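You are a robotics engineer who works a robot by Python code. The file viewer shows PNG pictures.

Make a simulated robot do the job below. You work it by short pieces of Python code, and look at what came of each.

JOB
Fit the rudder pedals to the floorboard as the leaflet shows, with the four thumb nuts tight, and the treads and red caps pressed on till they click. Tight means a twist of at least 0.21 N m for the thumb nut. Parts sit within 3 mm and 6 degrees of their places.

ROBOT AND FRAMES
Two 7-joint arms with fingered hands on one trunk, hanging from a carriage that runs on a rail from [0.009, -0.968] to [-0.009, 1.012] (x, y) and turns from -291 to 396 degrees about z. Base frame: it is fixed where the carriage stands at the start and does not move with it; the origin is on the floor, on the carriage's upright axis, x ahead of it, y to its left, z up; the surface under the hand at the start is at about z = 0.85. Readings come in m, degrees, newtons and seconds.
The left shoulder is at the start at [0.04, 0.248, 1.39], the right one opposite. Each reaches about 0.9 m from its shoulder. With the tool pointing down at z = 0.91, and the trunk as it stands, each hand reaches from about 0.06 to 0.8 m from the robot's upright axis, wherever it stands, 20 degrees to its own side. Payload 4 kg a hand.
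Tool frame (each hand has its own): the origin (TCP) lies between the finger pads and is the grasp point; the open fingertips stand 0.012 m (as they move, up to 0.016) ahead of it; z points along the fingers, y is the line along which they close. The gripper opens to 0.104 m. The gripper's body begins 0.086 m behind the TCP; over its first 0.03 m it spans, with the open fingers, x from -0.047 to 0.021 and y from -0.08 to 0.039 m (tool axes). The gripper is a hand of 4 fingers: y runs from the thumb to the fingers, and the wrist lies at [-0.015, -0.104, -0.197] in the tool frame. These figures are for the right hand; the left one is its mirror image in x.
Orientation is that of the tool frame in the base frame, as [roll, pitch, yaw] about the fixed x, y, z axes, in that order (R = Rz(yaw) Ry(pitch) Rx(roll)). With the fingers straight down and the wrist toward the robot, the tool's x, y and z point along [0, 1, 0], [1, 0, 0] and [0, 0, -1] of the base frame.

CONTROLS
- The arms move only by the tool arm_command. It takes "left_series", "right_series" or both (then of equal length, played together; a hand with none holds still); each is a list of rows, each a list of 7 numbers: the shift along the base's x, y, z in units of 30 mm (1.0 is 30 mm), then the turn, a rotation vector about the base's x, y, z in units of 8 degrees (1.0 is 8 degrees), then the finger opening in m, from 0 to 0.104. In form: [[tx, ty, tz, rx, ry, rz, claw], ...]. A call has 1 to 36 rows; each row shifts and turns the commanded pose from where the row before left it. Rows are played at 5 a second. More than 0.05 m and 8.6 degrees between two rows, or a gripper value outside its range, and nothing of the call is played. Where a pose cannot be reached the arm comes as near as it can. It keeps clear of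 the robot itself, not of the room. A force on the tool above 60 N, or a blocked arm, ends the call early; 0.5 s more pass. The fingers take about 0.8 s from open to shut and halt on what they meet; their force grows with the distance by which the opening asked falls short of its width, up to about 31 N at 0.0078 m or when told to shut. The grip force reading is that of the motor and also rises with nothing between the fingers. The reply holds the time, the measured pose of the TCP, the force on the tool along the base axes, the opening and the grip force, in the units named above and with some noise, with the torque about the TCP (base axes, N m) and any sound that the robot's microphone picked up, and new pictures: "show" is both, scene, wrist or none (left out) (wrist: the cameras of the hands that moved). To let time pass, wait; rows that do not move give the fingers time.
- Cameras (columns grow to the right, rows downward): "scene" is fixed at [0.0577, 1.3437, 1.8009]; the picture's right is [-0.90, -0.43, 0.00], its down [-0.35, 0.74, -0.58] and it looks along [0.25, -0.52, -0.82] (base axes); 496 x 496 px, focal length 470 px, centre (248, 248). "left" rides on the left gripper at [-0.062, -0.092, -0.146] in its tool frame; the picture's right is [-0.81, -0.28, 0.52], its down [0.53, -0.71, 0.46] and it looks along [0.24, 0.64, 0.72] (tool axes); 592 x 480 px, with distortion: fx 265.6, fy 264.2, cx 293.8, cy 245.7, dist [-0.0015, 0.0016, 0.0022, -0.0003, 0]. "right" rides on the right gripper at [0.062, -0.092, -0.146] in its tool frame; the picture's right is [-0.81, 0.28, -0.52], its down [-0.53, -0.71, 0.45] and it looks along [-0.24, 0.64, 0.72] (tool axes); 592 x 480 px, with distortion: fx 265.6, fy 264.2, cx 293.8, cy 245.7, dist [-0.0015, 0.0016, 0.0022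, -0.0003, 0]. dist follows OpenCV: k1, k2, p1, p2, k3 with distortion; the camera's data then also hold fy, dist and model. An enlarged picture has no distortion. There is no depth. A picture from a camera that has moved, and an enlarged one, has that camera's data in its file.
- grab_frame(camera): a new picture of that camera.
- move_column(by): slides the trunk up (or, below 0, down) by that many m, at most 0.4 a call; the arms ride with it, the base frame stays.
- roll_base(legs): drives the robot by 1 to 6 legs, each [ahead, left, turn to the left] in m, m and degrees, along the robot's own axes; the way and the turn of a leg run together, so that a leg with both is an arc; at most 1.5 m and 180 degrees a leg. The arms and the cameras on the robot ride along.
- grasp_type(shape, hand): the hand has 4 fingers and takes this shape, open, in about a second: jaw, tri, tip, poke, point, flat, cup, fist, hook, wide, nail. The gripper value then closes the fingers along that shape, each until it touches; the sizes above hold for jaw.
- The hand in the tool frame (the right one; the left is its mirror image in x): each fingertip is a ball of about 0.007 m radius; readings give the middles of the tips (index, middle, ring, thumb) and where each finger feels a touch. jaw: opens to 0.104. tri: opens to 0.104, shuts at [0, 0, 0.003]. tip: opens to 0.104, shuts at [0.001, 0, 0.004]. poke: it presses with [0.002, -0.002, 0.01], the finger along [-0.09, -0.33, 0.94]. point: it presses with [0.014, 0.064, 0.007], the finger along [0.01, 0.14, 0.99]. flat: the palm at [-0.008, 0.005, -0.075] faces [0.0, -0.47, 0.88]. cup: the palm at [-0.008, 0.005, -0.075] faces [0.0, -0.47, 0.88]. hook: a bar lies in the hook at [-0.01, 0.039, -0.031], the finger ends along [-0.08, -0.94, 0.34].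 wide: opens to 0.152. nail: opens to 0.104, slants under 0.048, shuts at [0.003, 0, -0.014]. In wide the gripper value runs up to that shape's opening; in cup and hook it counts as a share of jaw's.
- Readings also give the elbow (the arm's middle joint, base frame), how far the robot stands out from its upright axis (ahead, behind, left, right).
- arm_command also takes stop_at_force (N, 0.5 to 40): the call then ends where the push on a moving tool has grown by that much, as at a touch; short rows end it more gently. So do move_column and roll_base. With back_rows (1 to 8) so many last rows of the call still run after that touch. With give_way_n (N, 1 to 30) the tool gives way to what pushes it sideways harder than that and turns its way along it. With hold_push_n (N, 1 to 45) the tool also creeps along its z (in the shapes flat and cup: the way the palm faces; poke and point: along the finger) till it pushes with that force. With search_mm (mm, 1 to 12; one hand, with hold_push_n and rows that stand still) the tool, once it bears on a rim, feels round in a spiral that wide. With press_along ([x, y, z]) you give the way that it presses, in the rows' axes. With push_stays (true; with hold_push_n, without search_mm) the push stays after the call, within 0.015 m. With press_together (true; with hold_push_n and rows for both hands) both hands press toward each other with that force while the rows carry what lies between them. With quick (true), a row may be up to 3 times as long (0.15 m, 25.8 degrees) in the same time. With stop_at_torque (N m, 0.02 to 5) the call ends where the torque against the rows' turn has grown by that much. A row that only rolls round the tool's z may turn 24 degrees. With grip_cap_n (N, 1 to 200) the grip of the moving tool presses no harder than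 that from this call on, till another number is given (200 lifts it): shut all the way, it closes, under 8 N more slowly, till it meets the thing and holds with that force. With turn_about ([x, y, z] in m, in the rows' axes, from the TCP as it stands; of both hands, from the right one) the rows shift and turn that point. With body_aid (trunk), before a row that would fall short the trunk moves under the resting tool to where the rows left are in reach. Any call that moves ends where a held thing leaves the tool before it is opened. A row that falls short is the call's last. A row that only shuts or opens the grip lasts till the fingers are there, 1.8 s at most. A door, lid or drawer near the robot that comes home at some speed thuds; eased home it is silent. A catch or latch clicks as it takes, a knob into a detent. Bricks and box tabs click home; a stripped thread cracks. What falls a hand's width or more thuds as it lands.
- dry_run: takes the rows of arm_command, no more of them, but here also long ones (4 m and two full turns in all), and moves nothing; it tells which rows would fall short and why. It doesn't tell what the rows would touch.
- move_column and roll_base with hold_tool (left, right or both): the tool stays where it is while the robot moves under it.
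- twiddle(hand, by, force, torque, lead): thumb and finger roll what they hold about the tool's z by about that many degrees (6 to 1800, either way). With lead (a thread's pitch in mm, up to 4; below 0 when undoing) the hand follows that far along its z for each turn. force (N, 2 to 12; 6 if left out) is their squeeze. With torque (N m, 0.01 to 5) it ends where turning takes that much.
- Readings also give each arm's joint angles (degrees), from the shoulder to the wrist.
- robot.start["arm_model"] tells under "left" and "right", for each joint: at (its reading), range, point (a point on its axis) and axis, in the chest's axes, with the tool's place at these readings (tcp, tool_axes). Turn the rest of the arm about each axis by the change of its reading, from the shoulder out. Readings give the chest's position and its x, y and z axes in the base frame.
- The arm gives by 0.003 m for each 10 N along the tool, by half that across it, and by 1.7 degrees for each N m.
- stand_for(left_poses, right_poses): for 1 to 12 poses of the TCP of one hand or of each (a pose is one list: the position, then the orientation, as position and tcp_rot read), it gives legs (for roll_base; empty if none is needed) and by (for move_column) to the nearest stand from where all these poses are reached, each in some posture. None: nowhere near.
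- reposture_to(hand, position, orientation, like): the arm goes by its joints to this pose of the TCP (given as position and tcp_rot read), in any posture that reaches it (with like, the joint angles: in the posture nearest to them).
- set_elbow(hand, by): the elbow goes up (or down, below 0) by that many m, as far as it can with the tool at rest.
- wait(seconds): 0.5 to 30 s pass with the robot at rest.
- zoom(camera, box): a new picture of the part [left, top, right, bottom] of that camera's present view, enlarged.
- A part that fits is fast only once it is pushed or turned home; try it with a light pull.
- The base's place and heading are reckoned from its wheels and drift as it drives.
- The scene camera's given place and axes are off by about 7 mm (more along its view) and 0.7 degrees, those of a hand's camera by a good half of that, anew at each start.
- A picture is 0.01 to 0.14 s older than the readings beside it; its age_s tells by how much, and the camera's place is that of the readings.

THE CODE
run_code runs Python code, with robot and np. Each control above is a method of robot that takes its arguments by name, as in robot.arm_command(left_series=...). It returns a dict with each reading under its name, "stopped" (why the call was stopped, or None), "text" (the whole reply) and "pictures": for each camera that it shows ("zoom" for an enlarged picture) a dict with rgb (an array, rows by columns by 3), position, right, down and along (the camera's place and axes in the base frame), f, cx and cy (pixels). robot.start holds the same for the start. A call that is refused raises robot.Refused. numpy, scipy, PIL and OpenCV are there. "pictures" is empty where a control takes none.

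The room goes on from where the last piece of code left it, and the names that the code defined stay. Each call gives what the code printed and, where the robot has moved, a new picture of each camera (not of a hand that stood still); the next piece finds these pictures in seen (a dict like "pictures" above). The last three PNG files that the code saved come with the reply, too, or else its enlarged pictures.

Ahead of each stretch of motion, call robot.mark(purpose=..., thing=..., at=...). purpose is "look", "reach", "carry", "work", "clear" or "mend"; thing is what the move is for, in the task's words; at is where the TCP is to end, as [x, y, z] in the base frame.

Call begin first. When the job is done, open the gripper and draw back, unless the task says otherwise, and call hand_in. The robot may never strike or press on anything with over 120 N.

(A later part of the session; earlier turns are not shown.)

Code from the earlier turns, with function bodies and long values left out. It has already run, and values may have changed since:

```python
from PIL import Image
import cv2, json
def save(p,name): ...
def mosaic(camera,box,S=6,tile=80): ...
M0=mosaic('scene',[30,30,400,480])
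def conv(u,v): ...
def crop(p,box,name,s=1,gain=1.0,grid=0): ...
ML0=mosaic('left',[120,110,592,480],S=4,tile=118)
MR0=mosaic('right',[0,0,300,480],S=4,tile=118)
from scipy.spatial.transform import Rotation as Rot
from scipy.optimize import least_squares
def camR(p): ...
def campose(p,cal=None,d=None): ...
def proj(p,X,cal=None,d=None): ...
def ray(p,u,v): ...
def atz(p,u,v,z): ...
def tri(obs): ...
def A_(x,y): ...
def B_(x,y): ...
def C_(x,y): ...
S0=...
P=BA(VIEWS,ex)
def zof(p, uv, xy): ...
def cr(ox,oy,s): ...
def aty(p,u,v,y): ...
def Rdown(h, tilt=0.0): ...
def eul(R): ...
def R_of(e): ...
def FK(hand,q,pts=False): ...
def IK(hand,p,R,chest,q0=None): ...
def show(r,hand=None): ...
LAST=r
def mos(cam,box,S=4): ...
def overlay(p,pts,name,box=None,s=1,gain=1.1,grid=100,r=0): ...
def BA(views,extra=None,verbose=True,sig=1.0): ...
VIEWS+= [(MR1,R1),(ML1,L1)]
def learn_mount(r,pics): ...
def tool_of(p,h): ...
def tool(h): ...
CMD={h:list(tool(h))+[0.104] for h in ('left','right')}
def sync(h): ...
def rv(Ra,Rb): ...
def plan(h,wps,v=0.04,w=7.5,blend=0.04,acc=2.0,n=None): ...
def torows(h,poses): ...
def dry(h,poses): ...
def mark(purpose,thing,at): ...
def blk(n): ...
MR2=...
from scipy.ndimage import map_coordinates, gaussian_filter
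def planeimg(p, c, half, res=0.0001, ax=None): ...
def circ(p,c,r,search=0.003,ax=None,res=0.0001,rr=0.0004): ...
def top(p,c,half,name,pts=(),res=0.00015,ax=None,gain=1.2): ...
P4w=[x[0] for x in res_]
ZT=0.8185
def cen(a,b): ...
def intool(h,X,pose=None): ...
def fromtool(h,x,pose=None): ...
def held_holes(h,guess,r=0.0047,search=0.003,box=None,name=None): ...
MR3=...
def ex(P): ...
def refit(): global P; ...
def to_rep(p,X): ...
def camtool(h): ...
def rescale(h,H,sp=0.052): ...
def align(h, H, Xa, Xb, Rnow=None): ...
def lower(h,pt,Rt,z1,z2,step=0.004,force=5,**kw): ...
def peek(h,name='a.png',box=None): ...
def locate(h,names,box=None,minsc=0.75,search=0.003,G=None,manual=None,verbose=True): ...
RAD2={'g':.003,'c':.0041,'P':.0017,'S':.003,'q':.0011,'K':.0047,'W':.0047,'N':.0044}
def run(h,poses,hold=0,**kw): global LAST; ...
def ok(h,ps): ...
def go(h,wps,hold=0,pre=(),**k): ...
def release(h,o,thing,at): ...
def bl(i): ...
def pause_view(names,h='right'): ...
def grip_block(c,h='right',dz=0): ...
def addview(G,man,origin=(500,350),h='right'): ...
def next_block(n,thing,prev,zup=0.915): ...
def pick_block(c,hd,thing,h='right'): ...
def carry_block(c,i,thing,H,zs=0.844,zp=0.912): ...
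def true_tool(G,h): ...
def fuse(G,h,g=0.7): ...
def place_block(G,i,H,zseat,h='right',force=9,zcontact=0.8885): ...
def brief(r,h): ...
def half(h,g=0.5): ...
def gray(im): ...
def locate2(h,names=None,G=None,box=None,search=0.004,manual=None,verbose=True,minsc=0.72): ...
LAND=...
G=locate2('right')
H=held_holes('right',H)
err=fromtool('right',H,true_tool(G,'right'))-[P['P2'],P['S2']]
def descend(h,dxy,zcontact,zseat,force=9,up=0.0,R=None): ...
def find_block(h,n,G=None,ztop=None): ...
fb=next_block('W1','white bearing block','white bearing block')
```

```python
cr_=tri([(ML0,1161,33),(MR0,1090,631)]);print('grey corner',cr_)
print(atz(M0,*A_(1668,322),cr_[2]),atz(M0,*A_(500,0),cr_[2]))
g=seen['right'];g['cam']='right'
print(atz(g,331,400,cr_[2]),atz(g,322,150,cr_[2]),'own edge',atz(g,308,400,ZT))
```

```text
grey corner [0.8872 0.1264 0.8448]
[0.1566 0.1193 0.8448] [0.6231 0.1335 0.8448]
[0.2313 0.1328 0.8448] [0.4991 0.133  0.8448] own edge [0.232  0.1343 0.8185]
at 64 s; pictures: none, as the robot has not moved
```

```python
def pick_block(c,hd,thing,h='right',o=0.090,back=0.0):
    half(h,0.7);c=c-back*Rdown(hd)[:,1];mark('reach',thing,[c[0],c[1],0.834])
    z0=CMD[h][0][2]
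    r=go(h,[([c[0],c[1],z0-0.012],Rdown(hd),o),([c[0],c[1],0.834],None,None)],v=0.015,blend=0.01)
    if r['stopped'] or abs(r[h+'_force'][2])>5: raise RuntimeError('touch')
    p,R,_=CMD[h];r=run(h,[(p,R,0.0)],grip_cap_n=15)
    if not 0.069<r[h+'_opening']<0.078: raise RuntimeError('grip')
    z=intool(h,[c[0],c[1],0.835])[2]
    H=held_holes(h,[[0,0.026,z],[0,-0.026,z]],search=0.004);Hs=rescale(h,H);print('scaled',Hs*1000)
    return (H+Hs)/2
def carry_block(c,i,thing,H,zs=0.845,zc=0.889,via=None):
    h='right';half(h,0.5)
    pt,Rt,hd=align(h,H,P['P%d'%i],P['S%d'%i]);mark('carry',thing,[pt[0],pt[1],zs])
    wp=[([c[0],c[1],0.895],None,None)]
    if via: wp+=via
    elif i>1: wp.append(([0.295,pt[1]-0.04,0.93],Rt,None))
    wp+=[([pt[0],pt[1],0.93],Rt,None),([pt[0],pt[1],zc+0.006],Rt,None)]
    ps=plan(h,wp,blend=0.04,acc=3)
    if not ok(h,ps): raise RuntimeError('reach')
    run(h,ps)
    return check_block(i,H)
def check_block(i,H,h='right'):
    G=locate2(h);H=held_holes(h,H,search=0.0025)
    err=fromtool(h,H,true_tool(G,h))-[P['P%d'%i],P['S%d'%i]];print('err',err*1000)
    overlay(G,{n:P[n] for n in LAND if n in P},'a.png',s=0.5)
    return H,err,G
def insert(err,zc,zs,h='right'):
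    e=err.mean(0);yaw=-(err[0][1]-err[1][1])/0.052
    R=Rot.from_rotvec([0,0,yaw]).as_matrix()@CMD[h][1]
    return descend(h,-e[:2],zc,zs,R=R)
c,hd,_=fb
H=pick_block(c,hd,'white bearing block',o=0.085,back=0.0012)
H,err,G=carry_block(c,1,'white bearing block',H)
```

```text
t=65.2 right cmd=[0.2912 0.1763 0.834 ] cam-cmd=[-1.2 -0.3 -0.5] read-cmd=[-0.8 -0.6 -1. ] rerr=[ 0.2 -0.1 -0.1] F=[1.1, 0.8, 0.4] T=[0.01, -0.04, 0.01] open=0.0882 gf=3.3
   > right_touch: [[0.009, 0.0384, -0.0046], -, -, -]
t=66.2 right cmd=[0.2912 0.1763 0.834 ] cam-cmd=[-0.9 -0.1 -0.5] read-cmd=[-0.6 -0.3 -1.1] rerr=[ 0.2 -0.1 -0.1] F=[0.3, -0.3, 0.0] T=[0.01, -0.01, 0.02] open=0.0828 gf=11.9
   > right_mean force: [0.08, -0.24, -0.01]
   > right_touch: [[0.0076, 0.039, -0.0048], [-0.0091, 0.0391, 0.0039], -, [0.0007, -0.0387, 0.0042]]
Traceback (most recent call last):
  File "code35", line 32, in <module>
    H=pick_block(c,hd,'white bearing block',o=0.085,back=0.0012)
  File "code35", line 7, in pick_block
    if not 0.069<r[h+'_opening']<0.078: raise RuntimeError('grip')
                                        ^^^^^^^^^^^^^^^^^^^^^^^^^^
RuntimeError: grip
at 66 s; pictures: scene, right
```

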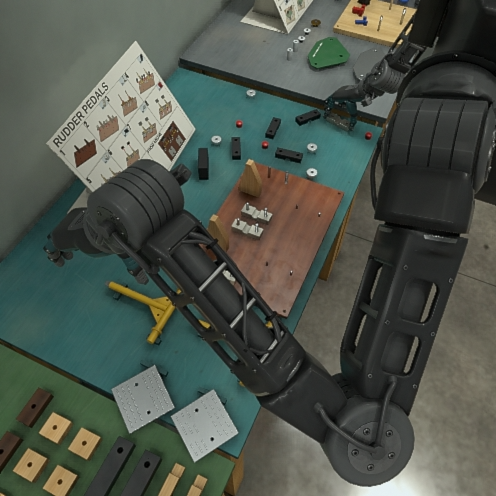

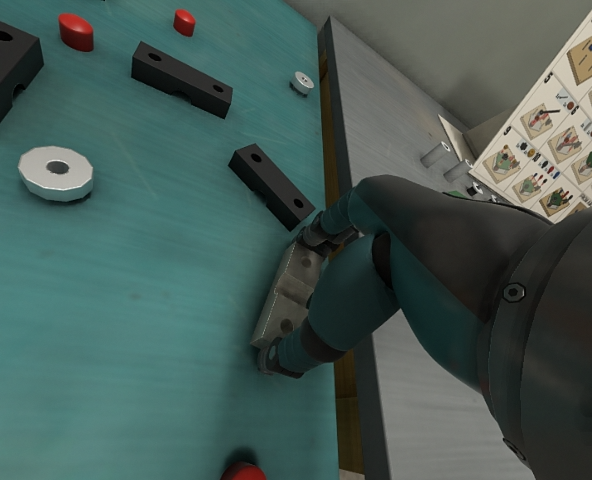

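```python
print(LAST['right_fingertips']);G=peek('right')
```

```text
[[0.0076, 0.0487, 0.0068], [-0.0104, 0.0441, 0.0035], [-0.0247, -0.0054, -0.0625], [-0.0012, -0.0431, 0.003]]
at 66 s; pictures: a.png
```

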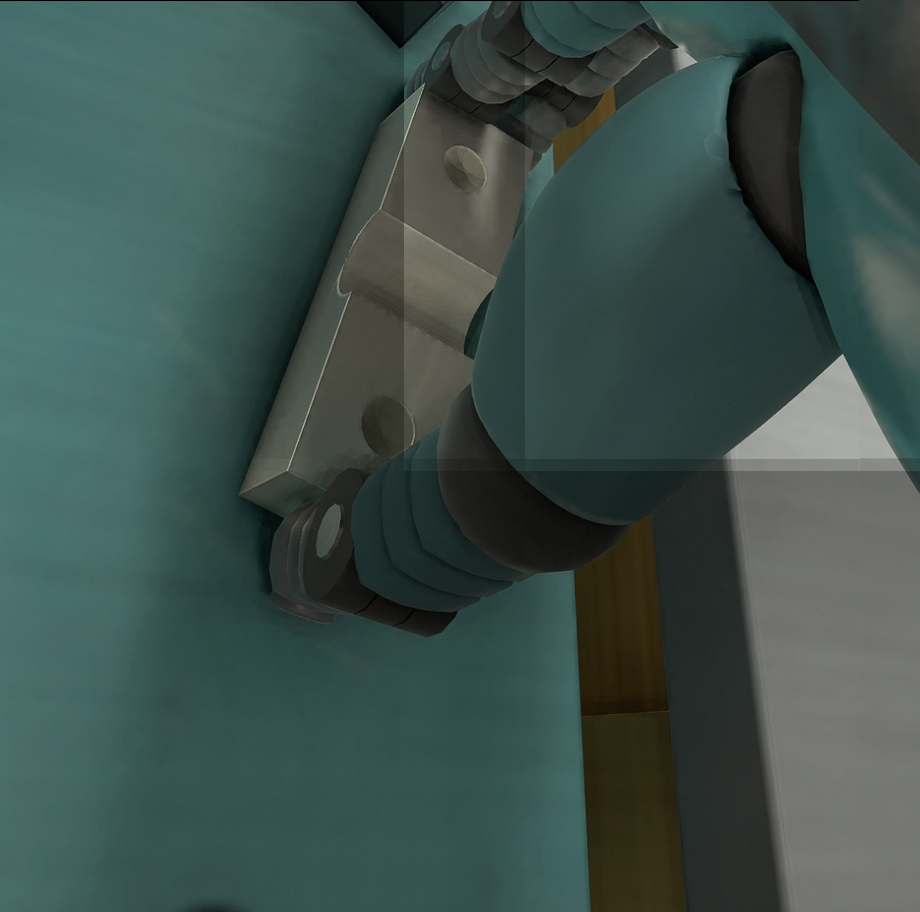

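```python
p,R,_=CMD['right'];mark('mend','white bearing block',p+[0,0,0.0015])
p=p+[0.0006,0,0.0018]
r=run('right',[(CMD['right'][0],R,0.091),(p,R,0.091),(p,R,0.091),(p,R,0.0)],grip_cap_n=15);print(r['right_fingertips'])
G=peek('right')
```

```text
t=68.8 right cmd=[0.2918 0.1763 0.8358] cam-cmd=[-2.3 -0.7 -1.9] read-cmd=[-2.  -0.  -2.9] rerr=[ 0.1  0.1 -0.1] F=[1.1, 0.0, 0.2] T=[-0.01, 0.02, -0.02] open=0.0756 gf=15.2
   > right_mean force: [-0.05, -0.05, -0.31]
   > right_touch: [[0.0079, 0.037, 0.0034], [-0.0086, 0.0378, 0.0039], -, [-0.0001, -0.0407, 0.0037]]
[[0.0097, 0.0423, 0.0043], [-0.0092, 0.042, 0.0045], [-0.0242, -0.0069, -0.0567], [0.0, -0.0458, 0.0024]]
at 69 s; pictures: scene, right, a.png
```

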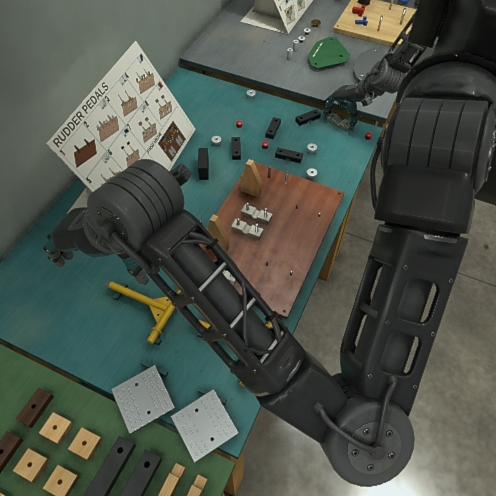

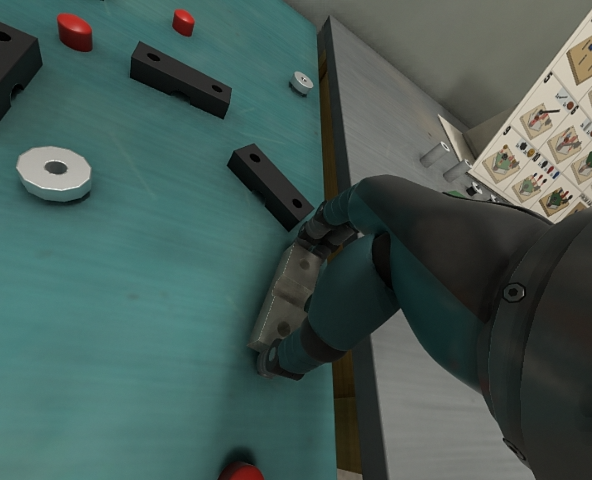

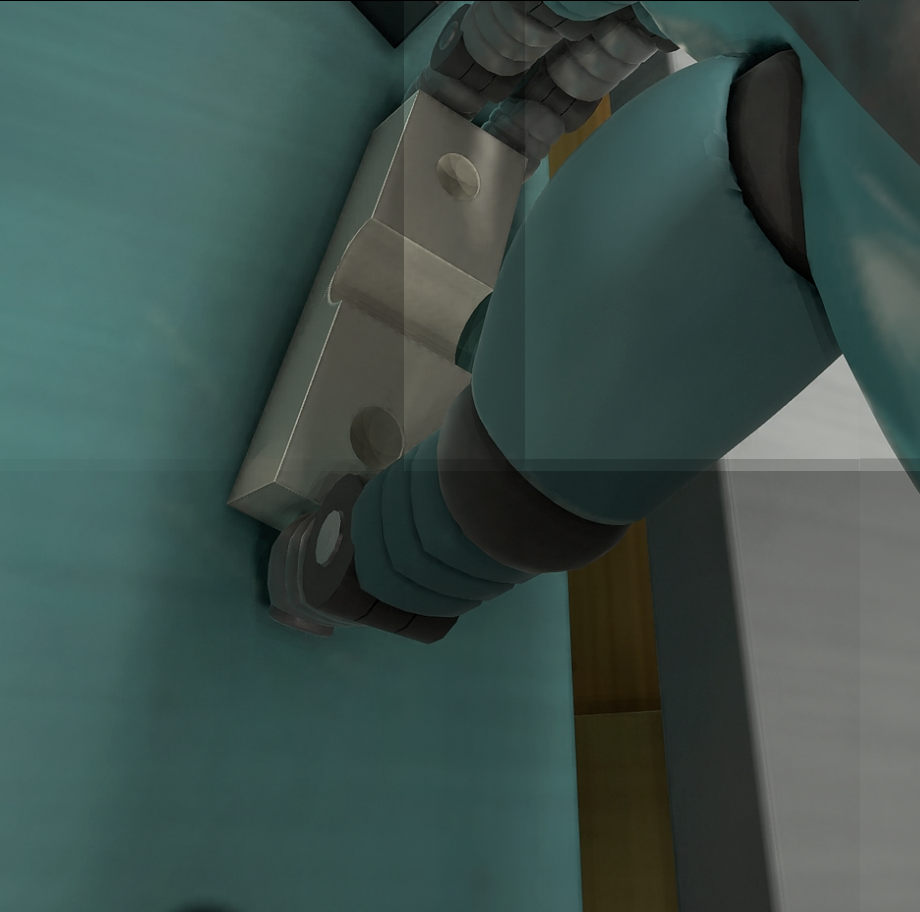

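```python
z=intool('right',[c[0],c[1],0.835])[2]
H=held_holes('right',[[0.001,0.024,z],[0.001,-0.028,z]],search=0.004);Hs=rescale('right',H);print(Hs*1000);H=(H+Hs)/2
H,err,G=carry_block(c,1,'white bearing block',H)
```

```text
held [[  1.6321  24.02    -1.077 ]
 [  0.9142 -28.2875  -1.078 ]] [(0.0048, 0.65), (0.0045, 0.71)] dist 52.31
[[  1.9945  23.3084  -1.9404]
 [  1.2808 -28.6867  -1.9414]]
t=71.8 right cmd=[0.3667 0.4858 0.895 ] cam-cmd=[-2.4  0.8  0.5] read-cmd=[-1.7  1.2  0. ] rerr=[-0.4 -0.1 -0.4] F=[0.0, 0.0, -0.9] T=[0.02, 0.03, 0.0] open=0.075 gf=14.9
   > right_touch: [[0.0091, 0.0368, 0.0039], [-0.0085, 0.0372, 0.0039], -, [0.0001, -0.0409, 0.002]]
too few landmarks ['K4b']
held [[  2.2027  22.859   -1.5124]
 [  1.0909 -28.987   -1.5103]] [(0.0045, 0.82), (0.0046, 0.82)] dist 51.86
err [[-3.1662  1.0535 27.3953]
 [-2.9878  0.9734 23.1637]]
at 72 s; pictures: scene, right, a.png
```

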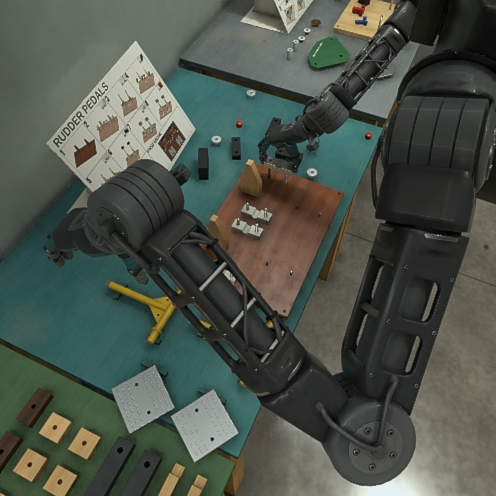

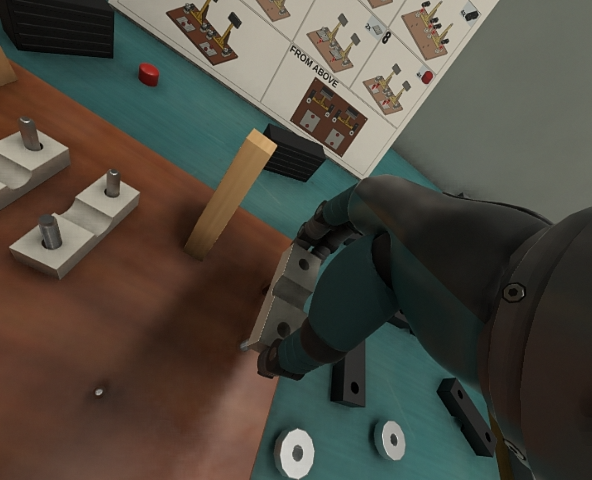

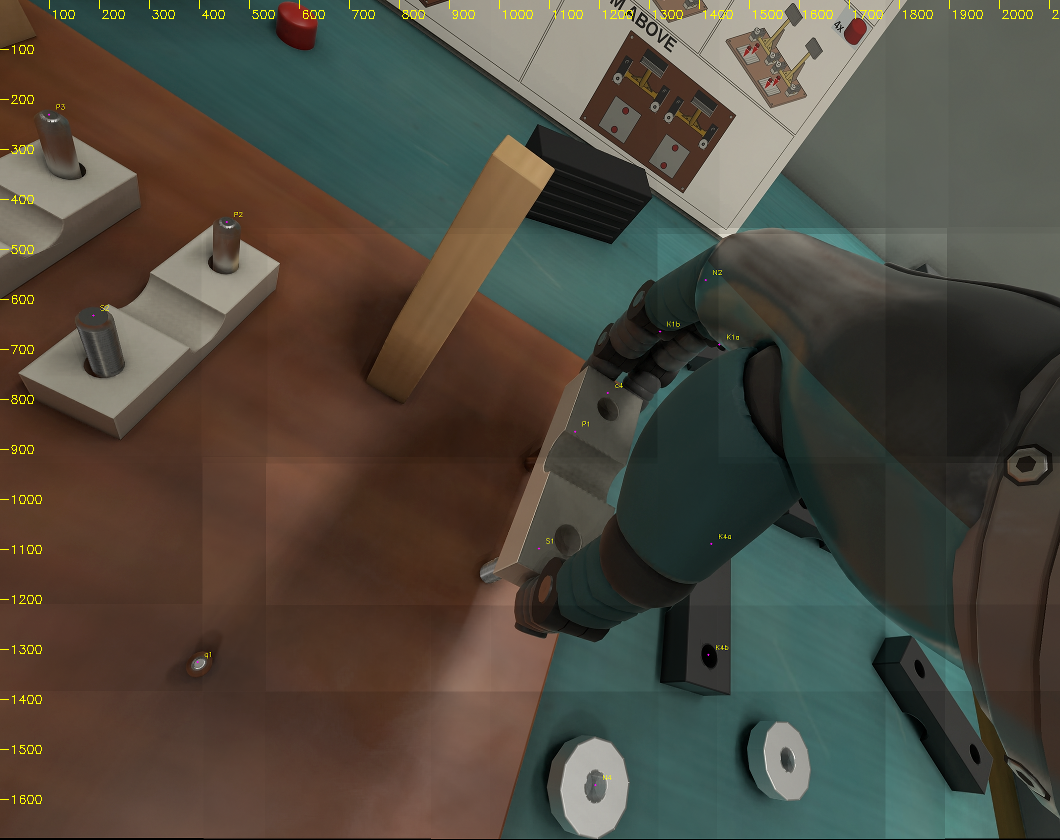

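```python
def circobs(G,names,minsc=0.8,search=0.003):
    o={};Hh,Ww=G['rgb'].shape[:2];G['d']=np.zeros(6)
    for n in names:
        if n not in P: continue
        R_,t=campose(G)
        if ((P[n]-t)@R_)[2]<0.05 or np.linalg.norm(P[n]-t)>0.42: continue
        uv=proj(G,P[n])
        if not(30<uv[0]<Ww-30 and 30<uv[1]<Hh-30): continue
        q=circ(G,P[n],RAD2[n[0]],search,rr=0.0002)
        if q[2]>=minsc: o[n]=proj(G,q[0])
    return o
def sheet(G,names,name='a.png',hw=45,s=3):
    ims=[];Hh,Ww=G['rgb'].shape[:2]
    for n in names:
        uv=proj(G,P[n] if isinstance(n,str) else n[1]);n=n if isinstance(n,str) else n[0]
        if not(0<uv[0]<Ww and 0<uv[1]<Hh): continue
        u,v=np.round(uv).astype(int);im=cv2.getRectSubPix(G['rgb'],(2*hw+1,2*hw+1),(float(u),float(v)))
        im=np.ascontiguousarray((255*(cv2.resize(im,None,fx=s,fy=s,interpolation=cv2.INTER_CUBIC)/255.)**.75).astype(np.uint8))
        cv2.circle(im,(int((uv[0]-u+hw+.5)*s),int((uv[1]-v+hw+.5)*s)),2,(255,0,255),-1);cv2.putText(im,f'{n} {u},{v}',(3,14),0,0.5,(255,255,0),1);ims.append(im)
    while len(ims)%4: ims.append(np.zeros_like(ims[0]))
    Image.fromarray(np.vstack([np.hstack(ims[i:i+4]) for i in range(0,len(ims),4)])).save(name)
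CIRCS=['K1a','K1b','K2a','K2b','K3a','K3b','K4a','K4b','N1','N2','N3','N4','q1','q2','q3','q4','c1','c2','c3','c4','g1','g2']
o=circobs(G,CIRCS);print(o.keys())
G=locate2('right',G=G,manual=o)
err=fromtool('right',H,true_tool(G,'right'))-[P['P1'],P['S1']];print('err',err*1000)
sheet(G,['P2','S2','P3','q1','K4b','N4','N3','K3a'])
```

```text
dict_keys(['K3a', 'K4b', 'N3', 'q1'])
locate [0.3 0.3 0.5 2.3 0.4 0.7] {'K4b': (1.0, 0.96), 'K3a': (0.8, 0.0), 'N3': (0.4, 0.0), 'q1': (0.3, 0.0)}
err [[-2.8248  1.7624 27.6711]
 [-2.6461  1.6442 23.4579]]
at 72 s; pictures: a.png
```

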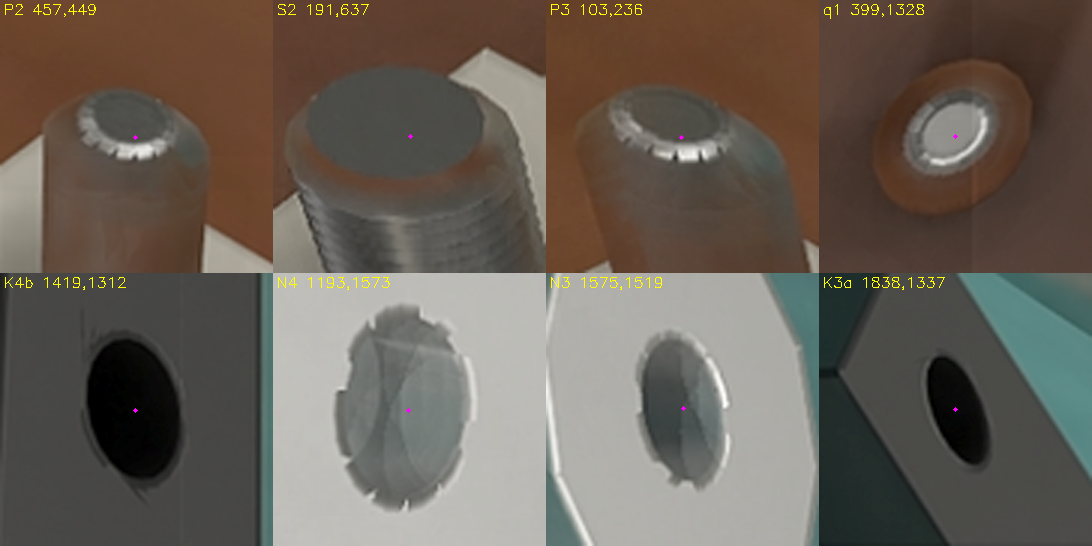

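```python
o={n:tuple(v) for n,v in G['obs'].items()};o.update(P2=(455,441.7),S2=(186,632.3),P3=(100,228.7),q1=(397.7,1325.3),N4=(1191.3,1573))
G['ps']=0.001;VIEWS.append((G,o));refit()
H=held_holes('right',H)
err=fromtool('right',H,true_tool(G,'right'))-[P['P1'],P['S1']];print('err',err*1000)
r=insert(err,0.889,0.845)
```

```text
drift [-0.0006 -0.0007 -0.0005]
0 scene rms 0.30 {} [ 0.  0.  0.  0.  0. -0.]
1 left rms 0.30 {} [ 0.2 -0.3  0.2 -0.4 -0.2 -0.2]
2 right rms 0.19 {} [-0.3  0.3 -0.2 -0.1  0.5  0.1]
3 right rms 0.27 {} [-0.7  0.3  0.1  0.1  0.2  1.3]
4 left rms 0.27 {} [-0.   0.1 -0.2  0.2  0.1  0.3]
5 right rms 0.20 {} [-0.4  0.1  0.6 -0.4  0.2 -0.6]
6 right rms 0.32 {} [ 0.2 -0.9  0.1 -0.2 -0.1 -1.1]
7 right rms 0.57 {} [ 0.5 -0.5 -0.6  0.5 -1.1  0.3]
8 right rms 0.31 {} [ 0.2  0.7  0.2  0.  -0.3 -0.8]
9 right rms 0.46 {} [ 0.3  0.1 -0.3  0.5  0.7  1.2]
held [[  2.2001  22.6591  -1.5127]
 [  1.0883 -29.187   -1.5106]] [(0.0045, 0.82), (0.0046, 0.82)] dist 51.86
err [[-2.8068  1.3567 26.8164]
 [-2.6447  1.2003 22.6644]]
t=73.9 right cmd=[0.3694 0.4846 0.8877] cam-cmd=[-0.3  0.7 -0. ] read-cmd=[-0.5  0.4  0.4] rerr=[-0.1  0.2  0. ] F=[-0.5, 0.3, 0.0] T=[-0.01, 0.01, -0.03] open=0.0716 gf=15.2
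   > right_touch: [[0.0092, 0.0355, 0.0037], [-0.0093, 0.0371, 0.004], -, [0.001, -0.0422, 0.0024]]
   > stopped in row 8 (right hand): the force on the tool changed by as much as was asked; the commanded pose now lies on the row's line, as far along as the tool got
at 74 s; pictures: scene, right, a.png
```

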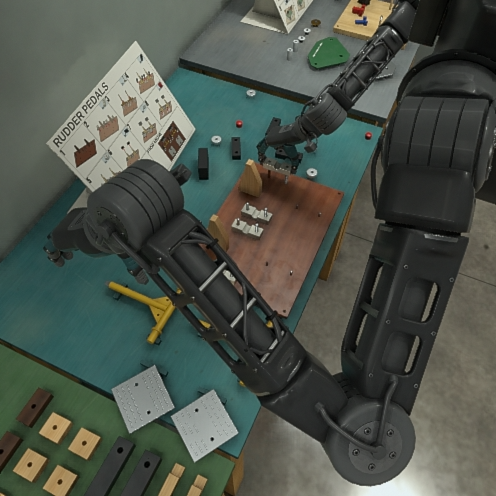

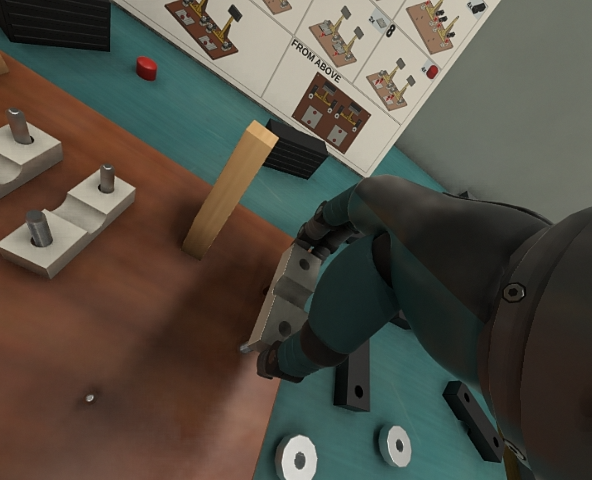

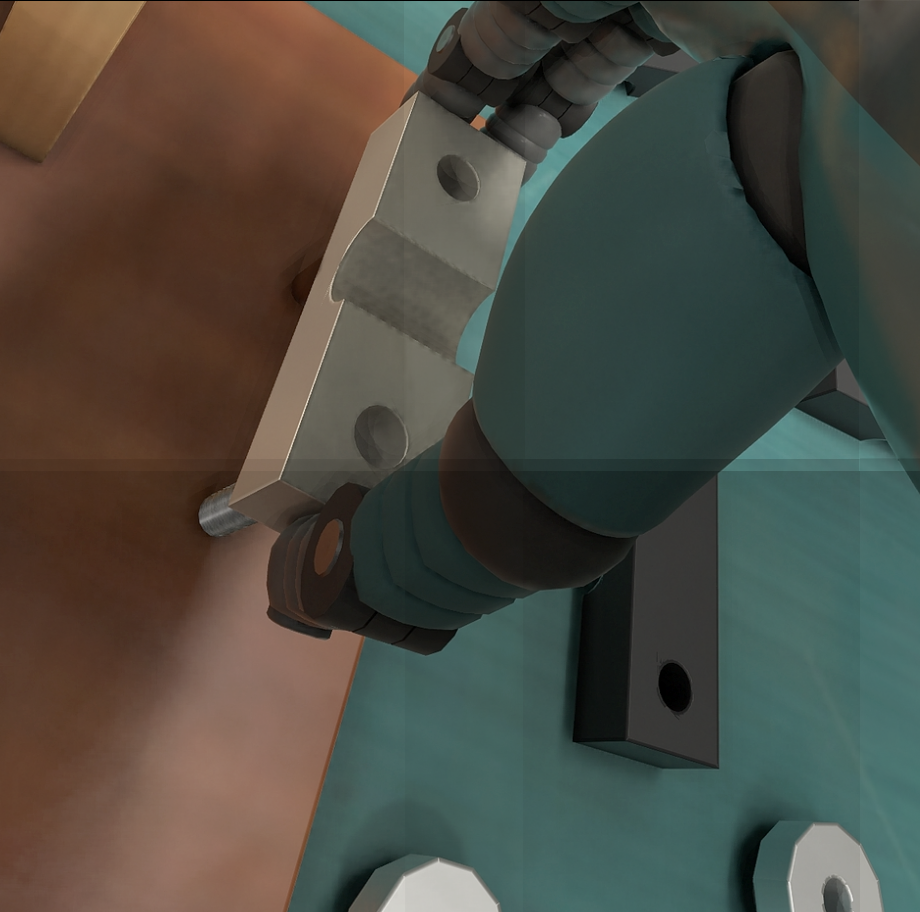

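```python
def loc(h,box=None,verbose=True):
    G=mos(h,box or ([0,60,530,480] if h=='right' else [62,60,592,480]))
    return locate2(h,G=G,manual=circobs(G,CIRCS,0.85),verbose=verbose)
def check_block(i,H,h='right'):
    G=loc(h);H=held_holes(h,H,search=0.0025)
    err=fromtool(h,H,true_tool(G,h))-[P['P%d'%i],P['S%d'%i]];print('err',err*1000)
    overlay(G,{n:P[n] for n in LAND if n in P},'a.png',s=0.5)
    return H,err,G
H,err,G=check_block(1,H)
e=err.mean(0)
if 0.0008<np.linalg.norm(e[:2])<0.004:
    r=descend('right',-e[:2]*0.9,0.889,0.845,up=0.0015)
```

```text
locate [-0.3  0.4 -0.3 -2.6  0.7 -0.2] {'P2': (0.9, 0.98), 'P3': (0.3, 0.98), 'q1': (0.6, 0.98), 'K4b': (0.4, 0.96), 'N4': (0.1, 0.95), 'K3a': (0.2, 0.0), 'N3': (0.3, 0.0)}
held [[  1.9031  22.962   -1.5133]
 [  0.4983 -28.181   -1.5133]] [(0.0044, 0.75), (0.0046, 0.7)] dist 51.16
err [[ 1.6756 -0.6305 19.1499]
 [ 2.539  -1.1797 15.2422]]
t=75.5 right cmd=[0.3675 0.4854 0.8883] cam-cmd=[-0.2  0.7 -0. ] read-cmd=[-1.  -0.7  0. ] rerr=[-0.2  0.3 -0. ] F=[-0.4, -0.6, 2.4] T=[0.01, 0.05, 0.01] open=0.0713 gf=14.7
   > right_touch: [[0.0095, 0.0363, 0.0042], [-0.0092, 0.0351, 0.003], -, [0.0001, -0.042, 0.0027]]
   > stopped in row 6 (right hand): the force on the tool changed by as much as was asked; the commanded pose now lies on the row's line, as far along as the tool got
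at 75 s; pictures: scene, a.png
```

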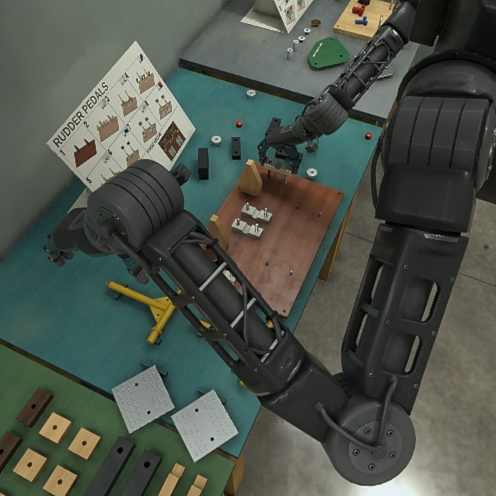

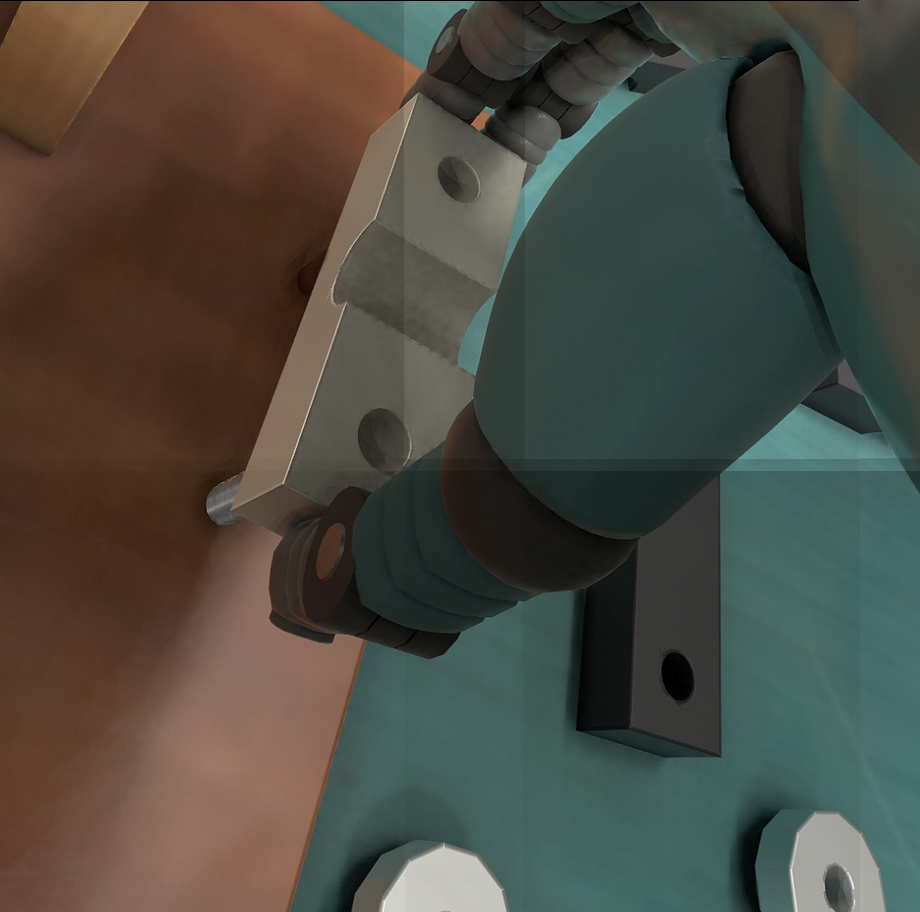

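```python
def edgefit(G,segs,R,t,prior=(0.004,0.06),rng=(10,6,4,3),occl=None,ret=False):
    """segs: list of (N,3) polylines in model frame. returns refined R,t (world)"""
    g=gaussian_filter(np.log(G['rgb'].astype(np.float32)+10),(1.0,1.0,0))
    Pm=np.vstack([(s[1:]+s[:-1])/2 for s in segs]);Tm=np.vstack([s[1:]-s[:-1] for s in segs])
    R0,t0=R.copy(),np.array(t,float);x=np.zeros(6)
    pose=lambda x:(Rot.from_rotvec(x[3:]).as_matrix()@R0,t0+x[:3])
    for k in rng:
        R,t=pose(x);uv=proj(G,Pm@R.T+t);tn=proj(G,(Pm+Tm*.01)@R.T+t)-uv;tn/=np.linalg.norm(tn,axis=1)[:,None];nr=tn[:,::-1]*[1,-1]
        s=np.arange(-k-.5,k+.51,.5);pr=0
        for a in (-2,0,2):
            q=uv[:,None]+s[None,:,None]*nr[:,None]+a*tn[:,None]
            pr=pr+np.stack([map_coordinates(g[...,c],[q[...,1],q[...,0]],order=1,mode='nearest') for c in range(3)],-1)
        gr=np.linalg.norm(pr[:,2:]-pr[:,:-2],axis=-1)/3;ss=s[1:-1];j=(gr*np.exp(-(ss/k)**2*.7)).argmax(1);mg=gr[np.arange(len(j)),j]
        w=np.clip(mg/0.03,0,1)*(j>0)*(j<len(ss)-1);tg=uv+ss[j][:,None]*nr
        def f(x):
            R,t=pose(x);return np.concatenate([w*((proj(G,Pm@R.T+t)-tg)*nr).sum(1),x[:3]/prior[0],x[3:]/prior[1]])
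        x=least_squares(f,x,x_scale=[.001]*3+[.02]*3,loss='cauchy',f_scale=max(0.8,k/5)).x
    e=np.abs(f(x)[:-6]);print('edgefit inl %.2f med %.2f'%(((e<1.2)&(w>0.3)).mean(),np.median(e)))
    return pose(x)
def draw(G,segs,R,t,name='a.png',s=1.5,margin=60,gain=1.3):
    im=G['rgb'];U=[proj(G,q@R.T+t) for q in segs];A=np.vstack(U)
    x0,y0=np.maximum(A.min(0)-margin,0).astype(int);x1,y1=(A.max(0)+margin).astype(int)
    im=cv2.resize(im[y0:y1,x0:x1],None,fx=s,fy=s,interpolation=cv2.INTER_CUBIC);im=np.ascontiguousarray((255*(im/255.)**(1/gain)).astype(np.uint8))
    for u in U:
        for q in (u-[x0,y0]+.5)*s-.5: cv2.circle(im,(int(q[0]*16),int(q[1]*16)),14,(255,0,255),-1,cv2.LINE_AA,4)
    if name: Image.fromarray(im).save(name)
    return im
def line(a,b,step=0.002):
    a,b=np.array(a,float),np.array(b,float);return np.linspace(a,b,max(3,int(np.linalg.norm(b-a)/step)+1))
def ring(c,r,n=20,a0=0,a1=360):
    a=np.radians(np.linspace(a0,a1,n+1));return np.array(c)+r*np.stack([np.cos(a),np.sin(a),0*a],1)
c4=np.array([atz(MR2,*q,P['W1a'][2]) for q in [(877,695),(995,758),(812,1194),(646,1131)]]);print(np.linalg.norm(np.roll(c4,-1,0)-c4,axis=1),zof(MR2,(631,1140),c4[3,:2]),P['W1a'][2])
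print(np.linalg.norm(atz(MR2,801,838,P['W1a'][2])-atz(MR2,752,931,P['W1a'][2])))
c4=np.array([atz(MR2,*q,P['K4a'][2]) for q in [(957,169),(1046,426),(946,394)]]);print(np.linalg.norm(np.roll(c4,-1,0)-c4,axis=1),zof(MR2,(917,438),c4[2,:2]),P['K4a'][2])
```

```text
[0.0259 0.0779 0.026  0.0781] [0.1791 0.4065 0.8201] 0.8351952989442847
0.016939226586244634
[0.0818 0.0253 0.0773] [0.3334 0.3879 0.8164] 0.8350989725903577
at 75 s; pictures: none, as the robot has not moved
```

```python
def block_segs(white=True,sx=1):
    w,l,hh=0.013*sx,0.039,0.016
    S=[ring([0,.026,0],.0047),ring([0,-.026,0],.0047),line([w,l,0],[-w*.8,l,0]),line([w,-l,0],[w*.2,-l,0]),line([w,l,0],[w,l,hh]),line([w,-l,0],[w,-l,hh]),line([w,-l,hh],[w*.1,-l,hh])]
    if white: S+=[line([w,l,0],[w,.0085,0]),line([w,-l,0],[w,-.0085,0]),line([w,-l,hh],[w,l,hh]),line([w,.0085,0],[-w*.6,.0085,0]),line([w,-.0085,0],[-w*.6,-.0085,0]),line([-w,l,0],[-w,.028,0])]
    else: S+=[line([w,l,0],[w,-l,0]),line([w,-l,hh],[w,-.009,hh]),line([w,l,hh],[w,.009,hh]),line([-w,l,0],[-w,.028,0])]
    return S
def held_block(G,H,white=True,h='right',name='b.png'):
    p,R=true_tool(G,h);d=H[0]-H[1];Rz=Rot.from_rotvec([0,0,-np.arctan2(d[0],d[1])]).as_matrix()
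    segs=block_segs(white);Rb,tb=edgefit(G,segs,R@Rz,p+R@H.mean(0));draw(G,segs,Rb,tb,name)
    return Rb,tb
def block_err(Rb,tb,i):
    mouths=np.array([[0,.026,.016],[0,-.026,.016]])@Rb.T+tb
    err=mouths-[P['P%d'%i],P['S%d'%i]];print('mouth err',np.round(err*1000,1).tolist(),'tilt',np.round(np.degrees(rv(Rdown(bl(i)[1]),Rb)),1));return err
G=loc('right');Rb,tb=held_block(G,H);err=block_err(Rb,tb,1)
```

```text
locate [-0.9 -0.3 -0.5  0.2  0.6  0.3] {'P2': (1.1, 0.99), 'P3': (0.5, 0.98), 'q1': (0.1, 0.98), 'K4b': (0.2, 0.96), 'N4': (0.2, 0.95), 'K3a': (0.4, 0.0), 'N3': (0.3, 0.0)}
edgefit inl 0.86 med 0.43
mouth err [[-3.8, 1.3, 5.7], [-3.7, 1.6, 5.0]] tilt [ 2.6  3.7 -0.3]
at 75 s; pictures: b.png
```

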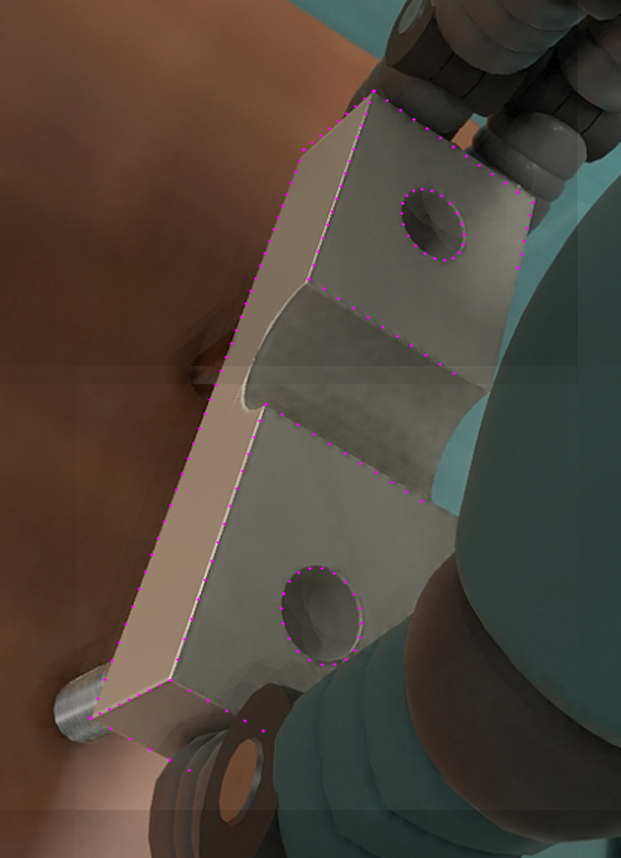

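```python
def edgefit(G,segs,R,t,prior=(0.004,0.06),rng=(10,6,4,3),extra=None,verbose=True):
    g=gaussian_filter(np.log(G['rgb'].astype(np.float32)+10),(1.0,1.0,0))
    Pm=np.vstack([(s[1:]+s[:-1])/2 for s in segs]);Tm=np.vstack([s[1:]-s[:-1] for s in segs])
    R0,t0=R.copy(),np.array(t,float);x=np.zeros(6)
    pose=lambda x:(Rot.from_rotvec(x[3:]).as_matrix()@R0,t0+x[:3])
    for k in rng:
        R,t=pose(x);uv=proj(G,Pm@R.T+t);tn=proj(G,(Pm+Tm*.01)@R.T+t)-uv;tn/=np.linalg.norm(tn,axis=1)[:,None];nr=tn[:,::-1]*[1,-1]
        s=np.arange(-k-.5,k+.51,.5);pr=0
        for a in (-2,0,2):
            q=uv[:,None]+s[None,:,None]*nr[:,None]+a*tn[:,None]
            pr=pr+np.stack([map_coordinates(g[...,c],[q[...,1],q[...,0]],order=1,mode='nearest') for c in range(3)],-1)
        gr=np.linalg.norm(pr[:,2:]-pr[:,:-2],axis=-1)/3;ss=s[1:-1];j=(gr*np.exp(-(ss/k)**2*.7)).argmax(1);mg=gr[np.arange(len(j)),j]
        w=np.clip(mg/0.03,0,1)*(j>0)*(j<len(ss)-1);tg=uv+ss[j][:,None]*nr;fs=max(0.8,k/5)
        def f(x):
            R,t=pose(x);e=w*((proj(G,Pm@R.T+t)-tg)*nr).sum(1)
            e=np.sign(e)*fs*np.sqrt(np.log1p((e/fs)**2))*0.4
            return np.concatenate([e,x[:3]/prior[0],x[3:]/prior[1],extra(R,t) if extra else []])
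        x=least_squares(f,x,x_scale=[.001]*3+[.02]*3).x
    R,t=pose(x);e=np.abs(((proj(G,Pm@R.T+t)-tg)*nr).sum(1))
    if verbose: print('edgefit inl %.2f med %.2f'%(((e<1.2)&(w>0.3)).mean(),np.median(e)))
    return R,t
segs=block_segs()
c_,h_=cen(*P4w);Rb,tb=edgefit(MR2,segs,Rdown(h_),[c_[0]-0.001,c_[1],0.835]);print(tb,np.degrees(rv(Rdown(h_),Rb)))
# first block in hand at its pause
p_,R_=true_tool(MR3,'right');Rb,tb=edgefit(MR3,segs,R_,p_+R_@[-0.0005,0.0005,-0.002]);print(intool('right',tb,(p_,R_)),np.degrees(rv(R_,Rb)));draw(MR3,segs,Rb,tb,'a.png')
p_,R_=true_tool(G,'right');Rb,tb=edgefit(G,segs,R_,p_+R_@H.mean(0),extra=lambda R,t:[((R@[0,-.026,.016]+t)[2]-P['S1'][2])/0.0002]);print(intool('right',tb,(p_,R_)));err=block_err(Rb,tb,1);draw(G,segs,Rb,tb,'b.png')
```

```text
edgefit inl 0.96 med 0.03
[0.2139 0.3849 0.8356] [ 0.4817  0.3441 -0.0786]
edgefit inl 0.90 med 0.37
[ 0.0006 -0.0015 -0.0045] [1.9352 0.5929 0.2685]
edgefit inl 0.74 med 0.47
[ 0.0009 -0.0027 -0.0014]
mouth err [[-0.8, 0.5, 2.7], [-0.8, 0.1, 0.0]] tilt [3.4 1.6 0.5]
at 75 s; pictures: a.png, b.png
```

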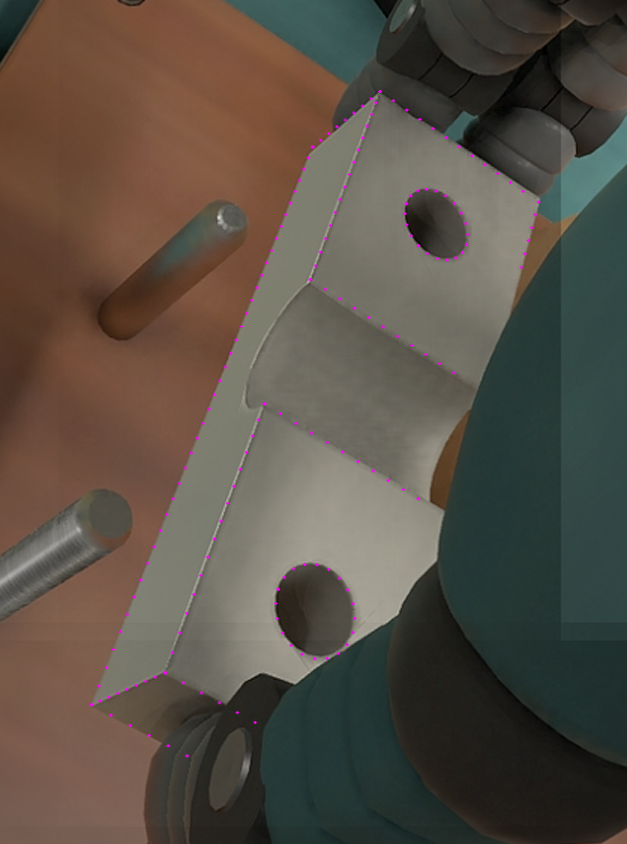

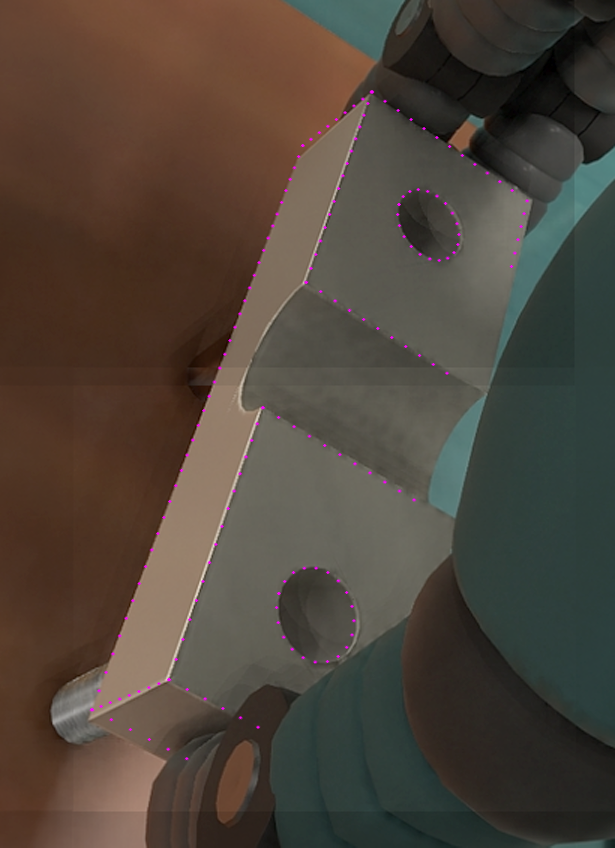

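```python
mark('work','white bearing block',[CMD['right'][0][0],CMD['right'][0][1],0.845])
p,R,o=CMD['right']
r=run('right',[(p,R,o)]*3,hold_push_n=7,search_mm=3);G=peek('right')
```

```text
t=82.0 right cmd=[0.3675 0.4854 0.8883] cam-cmd=[  0.2   1.7 -43.3] read-cmd=[  0.5   0.2 -43.2] rerr=[ 0.4 -2.3 -0.3] F=[-0.4, -1.7, 0.6] T=[-0.01, 0.03, 0.03] open=0.0743 gf=15.1
   > right_mean force: [-0.7, -0.06, 2.04]
   > right_touch: [[0.0082, 0.0361, 0.0046], [-0.0085, 0.0358, 0.004], -, [0.0006, -0.0423, 0.0028]]
   > the right tool went since the first touch: [0.0012, 0.0005, -0.0426]
   > stopped in row 3 (right hand): it sank and bears again, or is held from two sides; the commanded pose is now the measured one
at 82 s; pictures: scene, right, a.png
```

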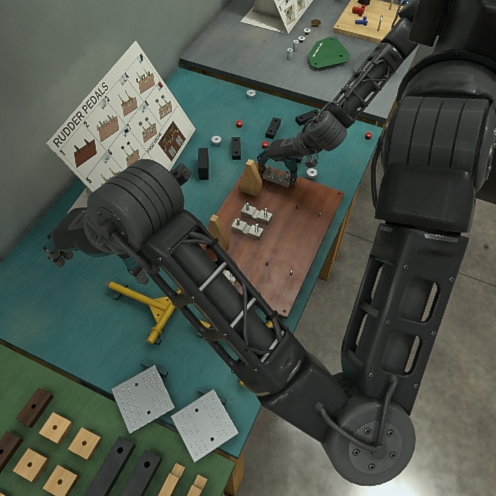

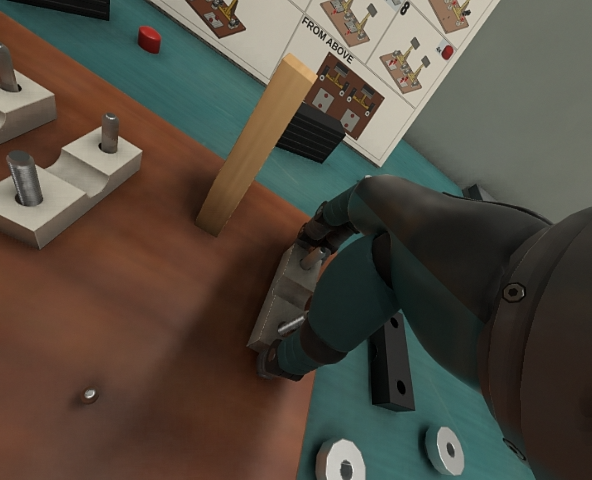

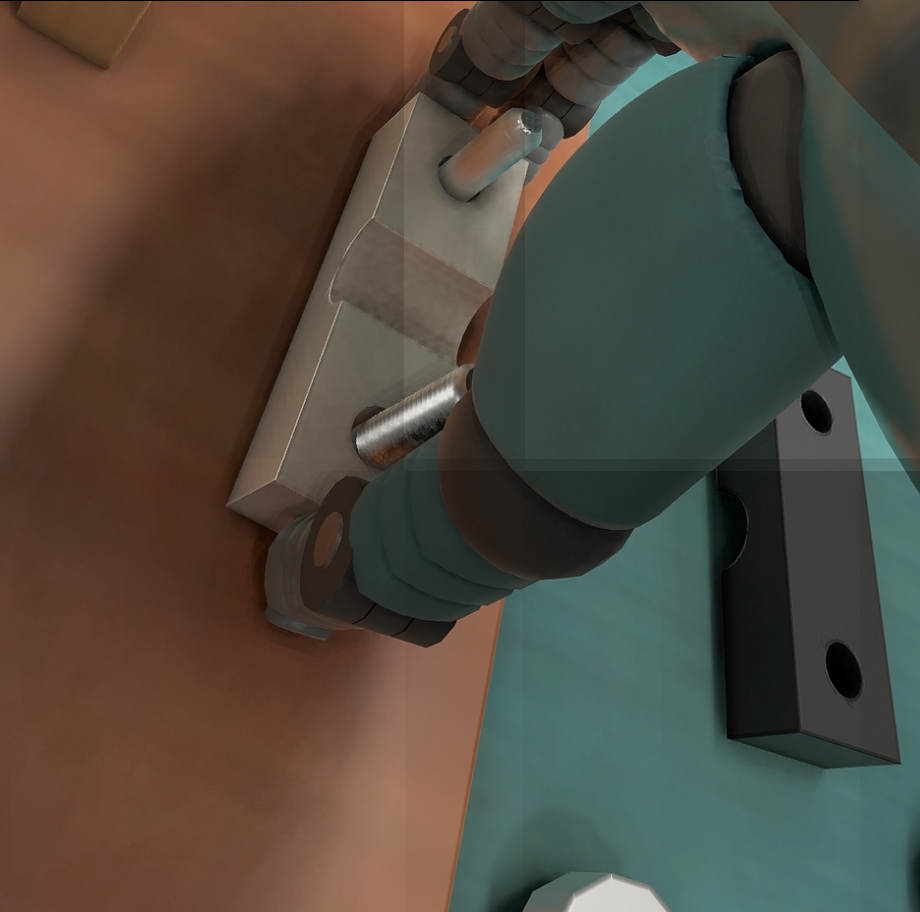

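```python
p=CMD['right'][0]
release('right',0.094,'white bearing block',[p[0],p[1],0.915]);half('right',0.8)
c,hd=blk('K2');hd+=180;print(c,hd)
mark('reach','black bearing cap',[c[0],c[1],0.834])
r=go('right',[([p[0],p[1],0.915],None,None),([0.37,0.42,0.925],Rdown(20),None),([c[0],c[1],0.91],Rdown(hd),None),([c[0],c[1],0.872],None,None)],blend=0.04,hold=1)
print(r['right_joint angles'],r['right_elbow'])
# pedal measurements
for n in ('g3','g4'): P[n]=atz(M0,*S0[n],P['g1'][2])
print({n:P[n] for n in ('g1','g2','g3','g4')})
za=P['g1'][2]-0.001
a=top(MR3,[0.50,0.97,za],(0.11,0.10),None,res=0.00025);b=top(M0,[0.28,0.97,za],(0.11,0.10),None,res=0.00025)
Image.fromarray(np.hstack([a,b])).save('a.png')
```

```text
t=83.3 right cmd=[0.3678 0.4871 0.845 ] cam-cmd=[ 0.6 -0.8  0.1] read-cmd=[-0.2 -1.5 -0.1] rerr=[ 0.1 -0.2 -0.1] F=[-0.1, 0.7, 0.4] T=[0.0, 0.0, -0.04] open=0.0968 gf=0.1
   > right_mean force: [0.06, 0.18, 0.27]
[0.4616 0.292  0.8351] 95.60755017919385
t=89.4 right cmd=[0.4616 0.292  0.872 ] cam-cmd=[0.4 1.  0.4] read-cmd=[ 0.8  0.5 -0.4] rerr=[ 0.  -0.1  0.1] F=[0.7, 0.7, 0.1] T=[0.01, 0.0, -0.01] open=0.0942 gf=0.1
[28.7, 42.4, -43.6, 53.3, 96.5, -72.5, -110.0] [0.1798, 0.2107, 1.2382]
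{'g1': array([0.4429, 0.9515, 0.8382]), 'g2': array([0.4425, 0.9935, 0.8385]), 'g3': array([0.218 , 0.9497, 0.8382]), 'g4': array([0.2177, 0.9919, 0.8382])}
at 89 s; pictures: scene, right, a.png
```

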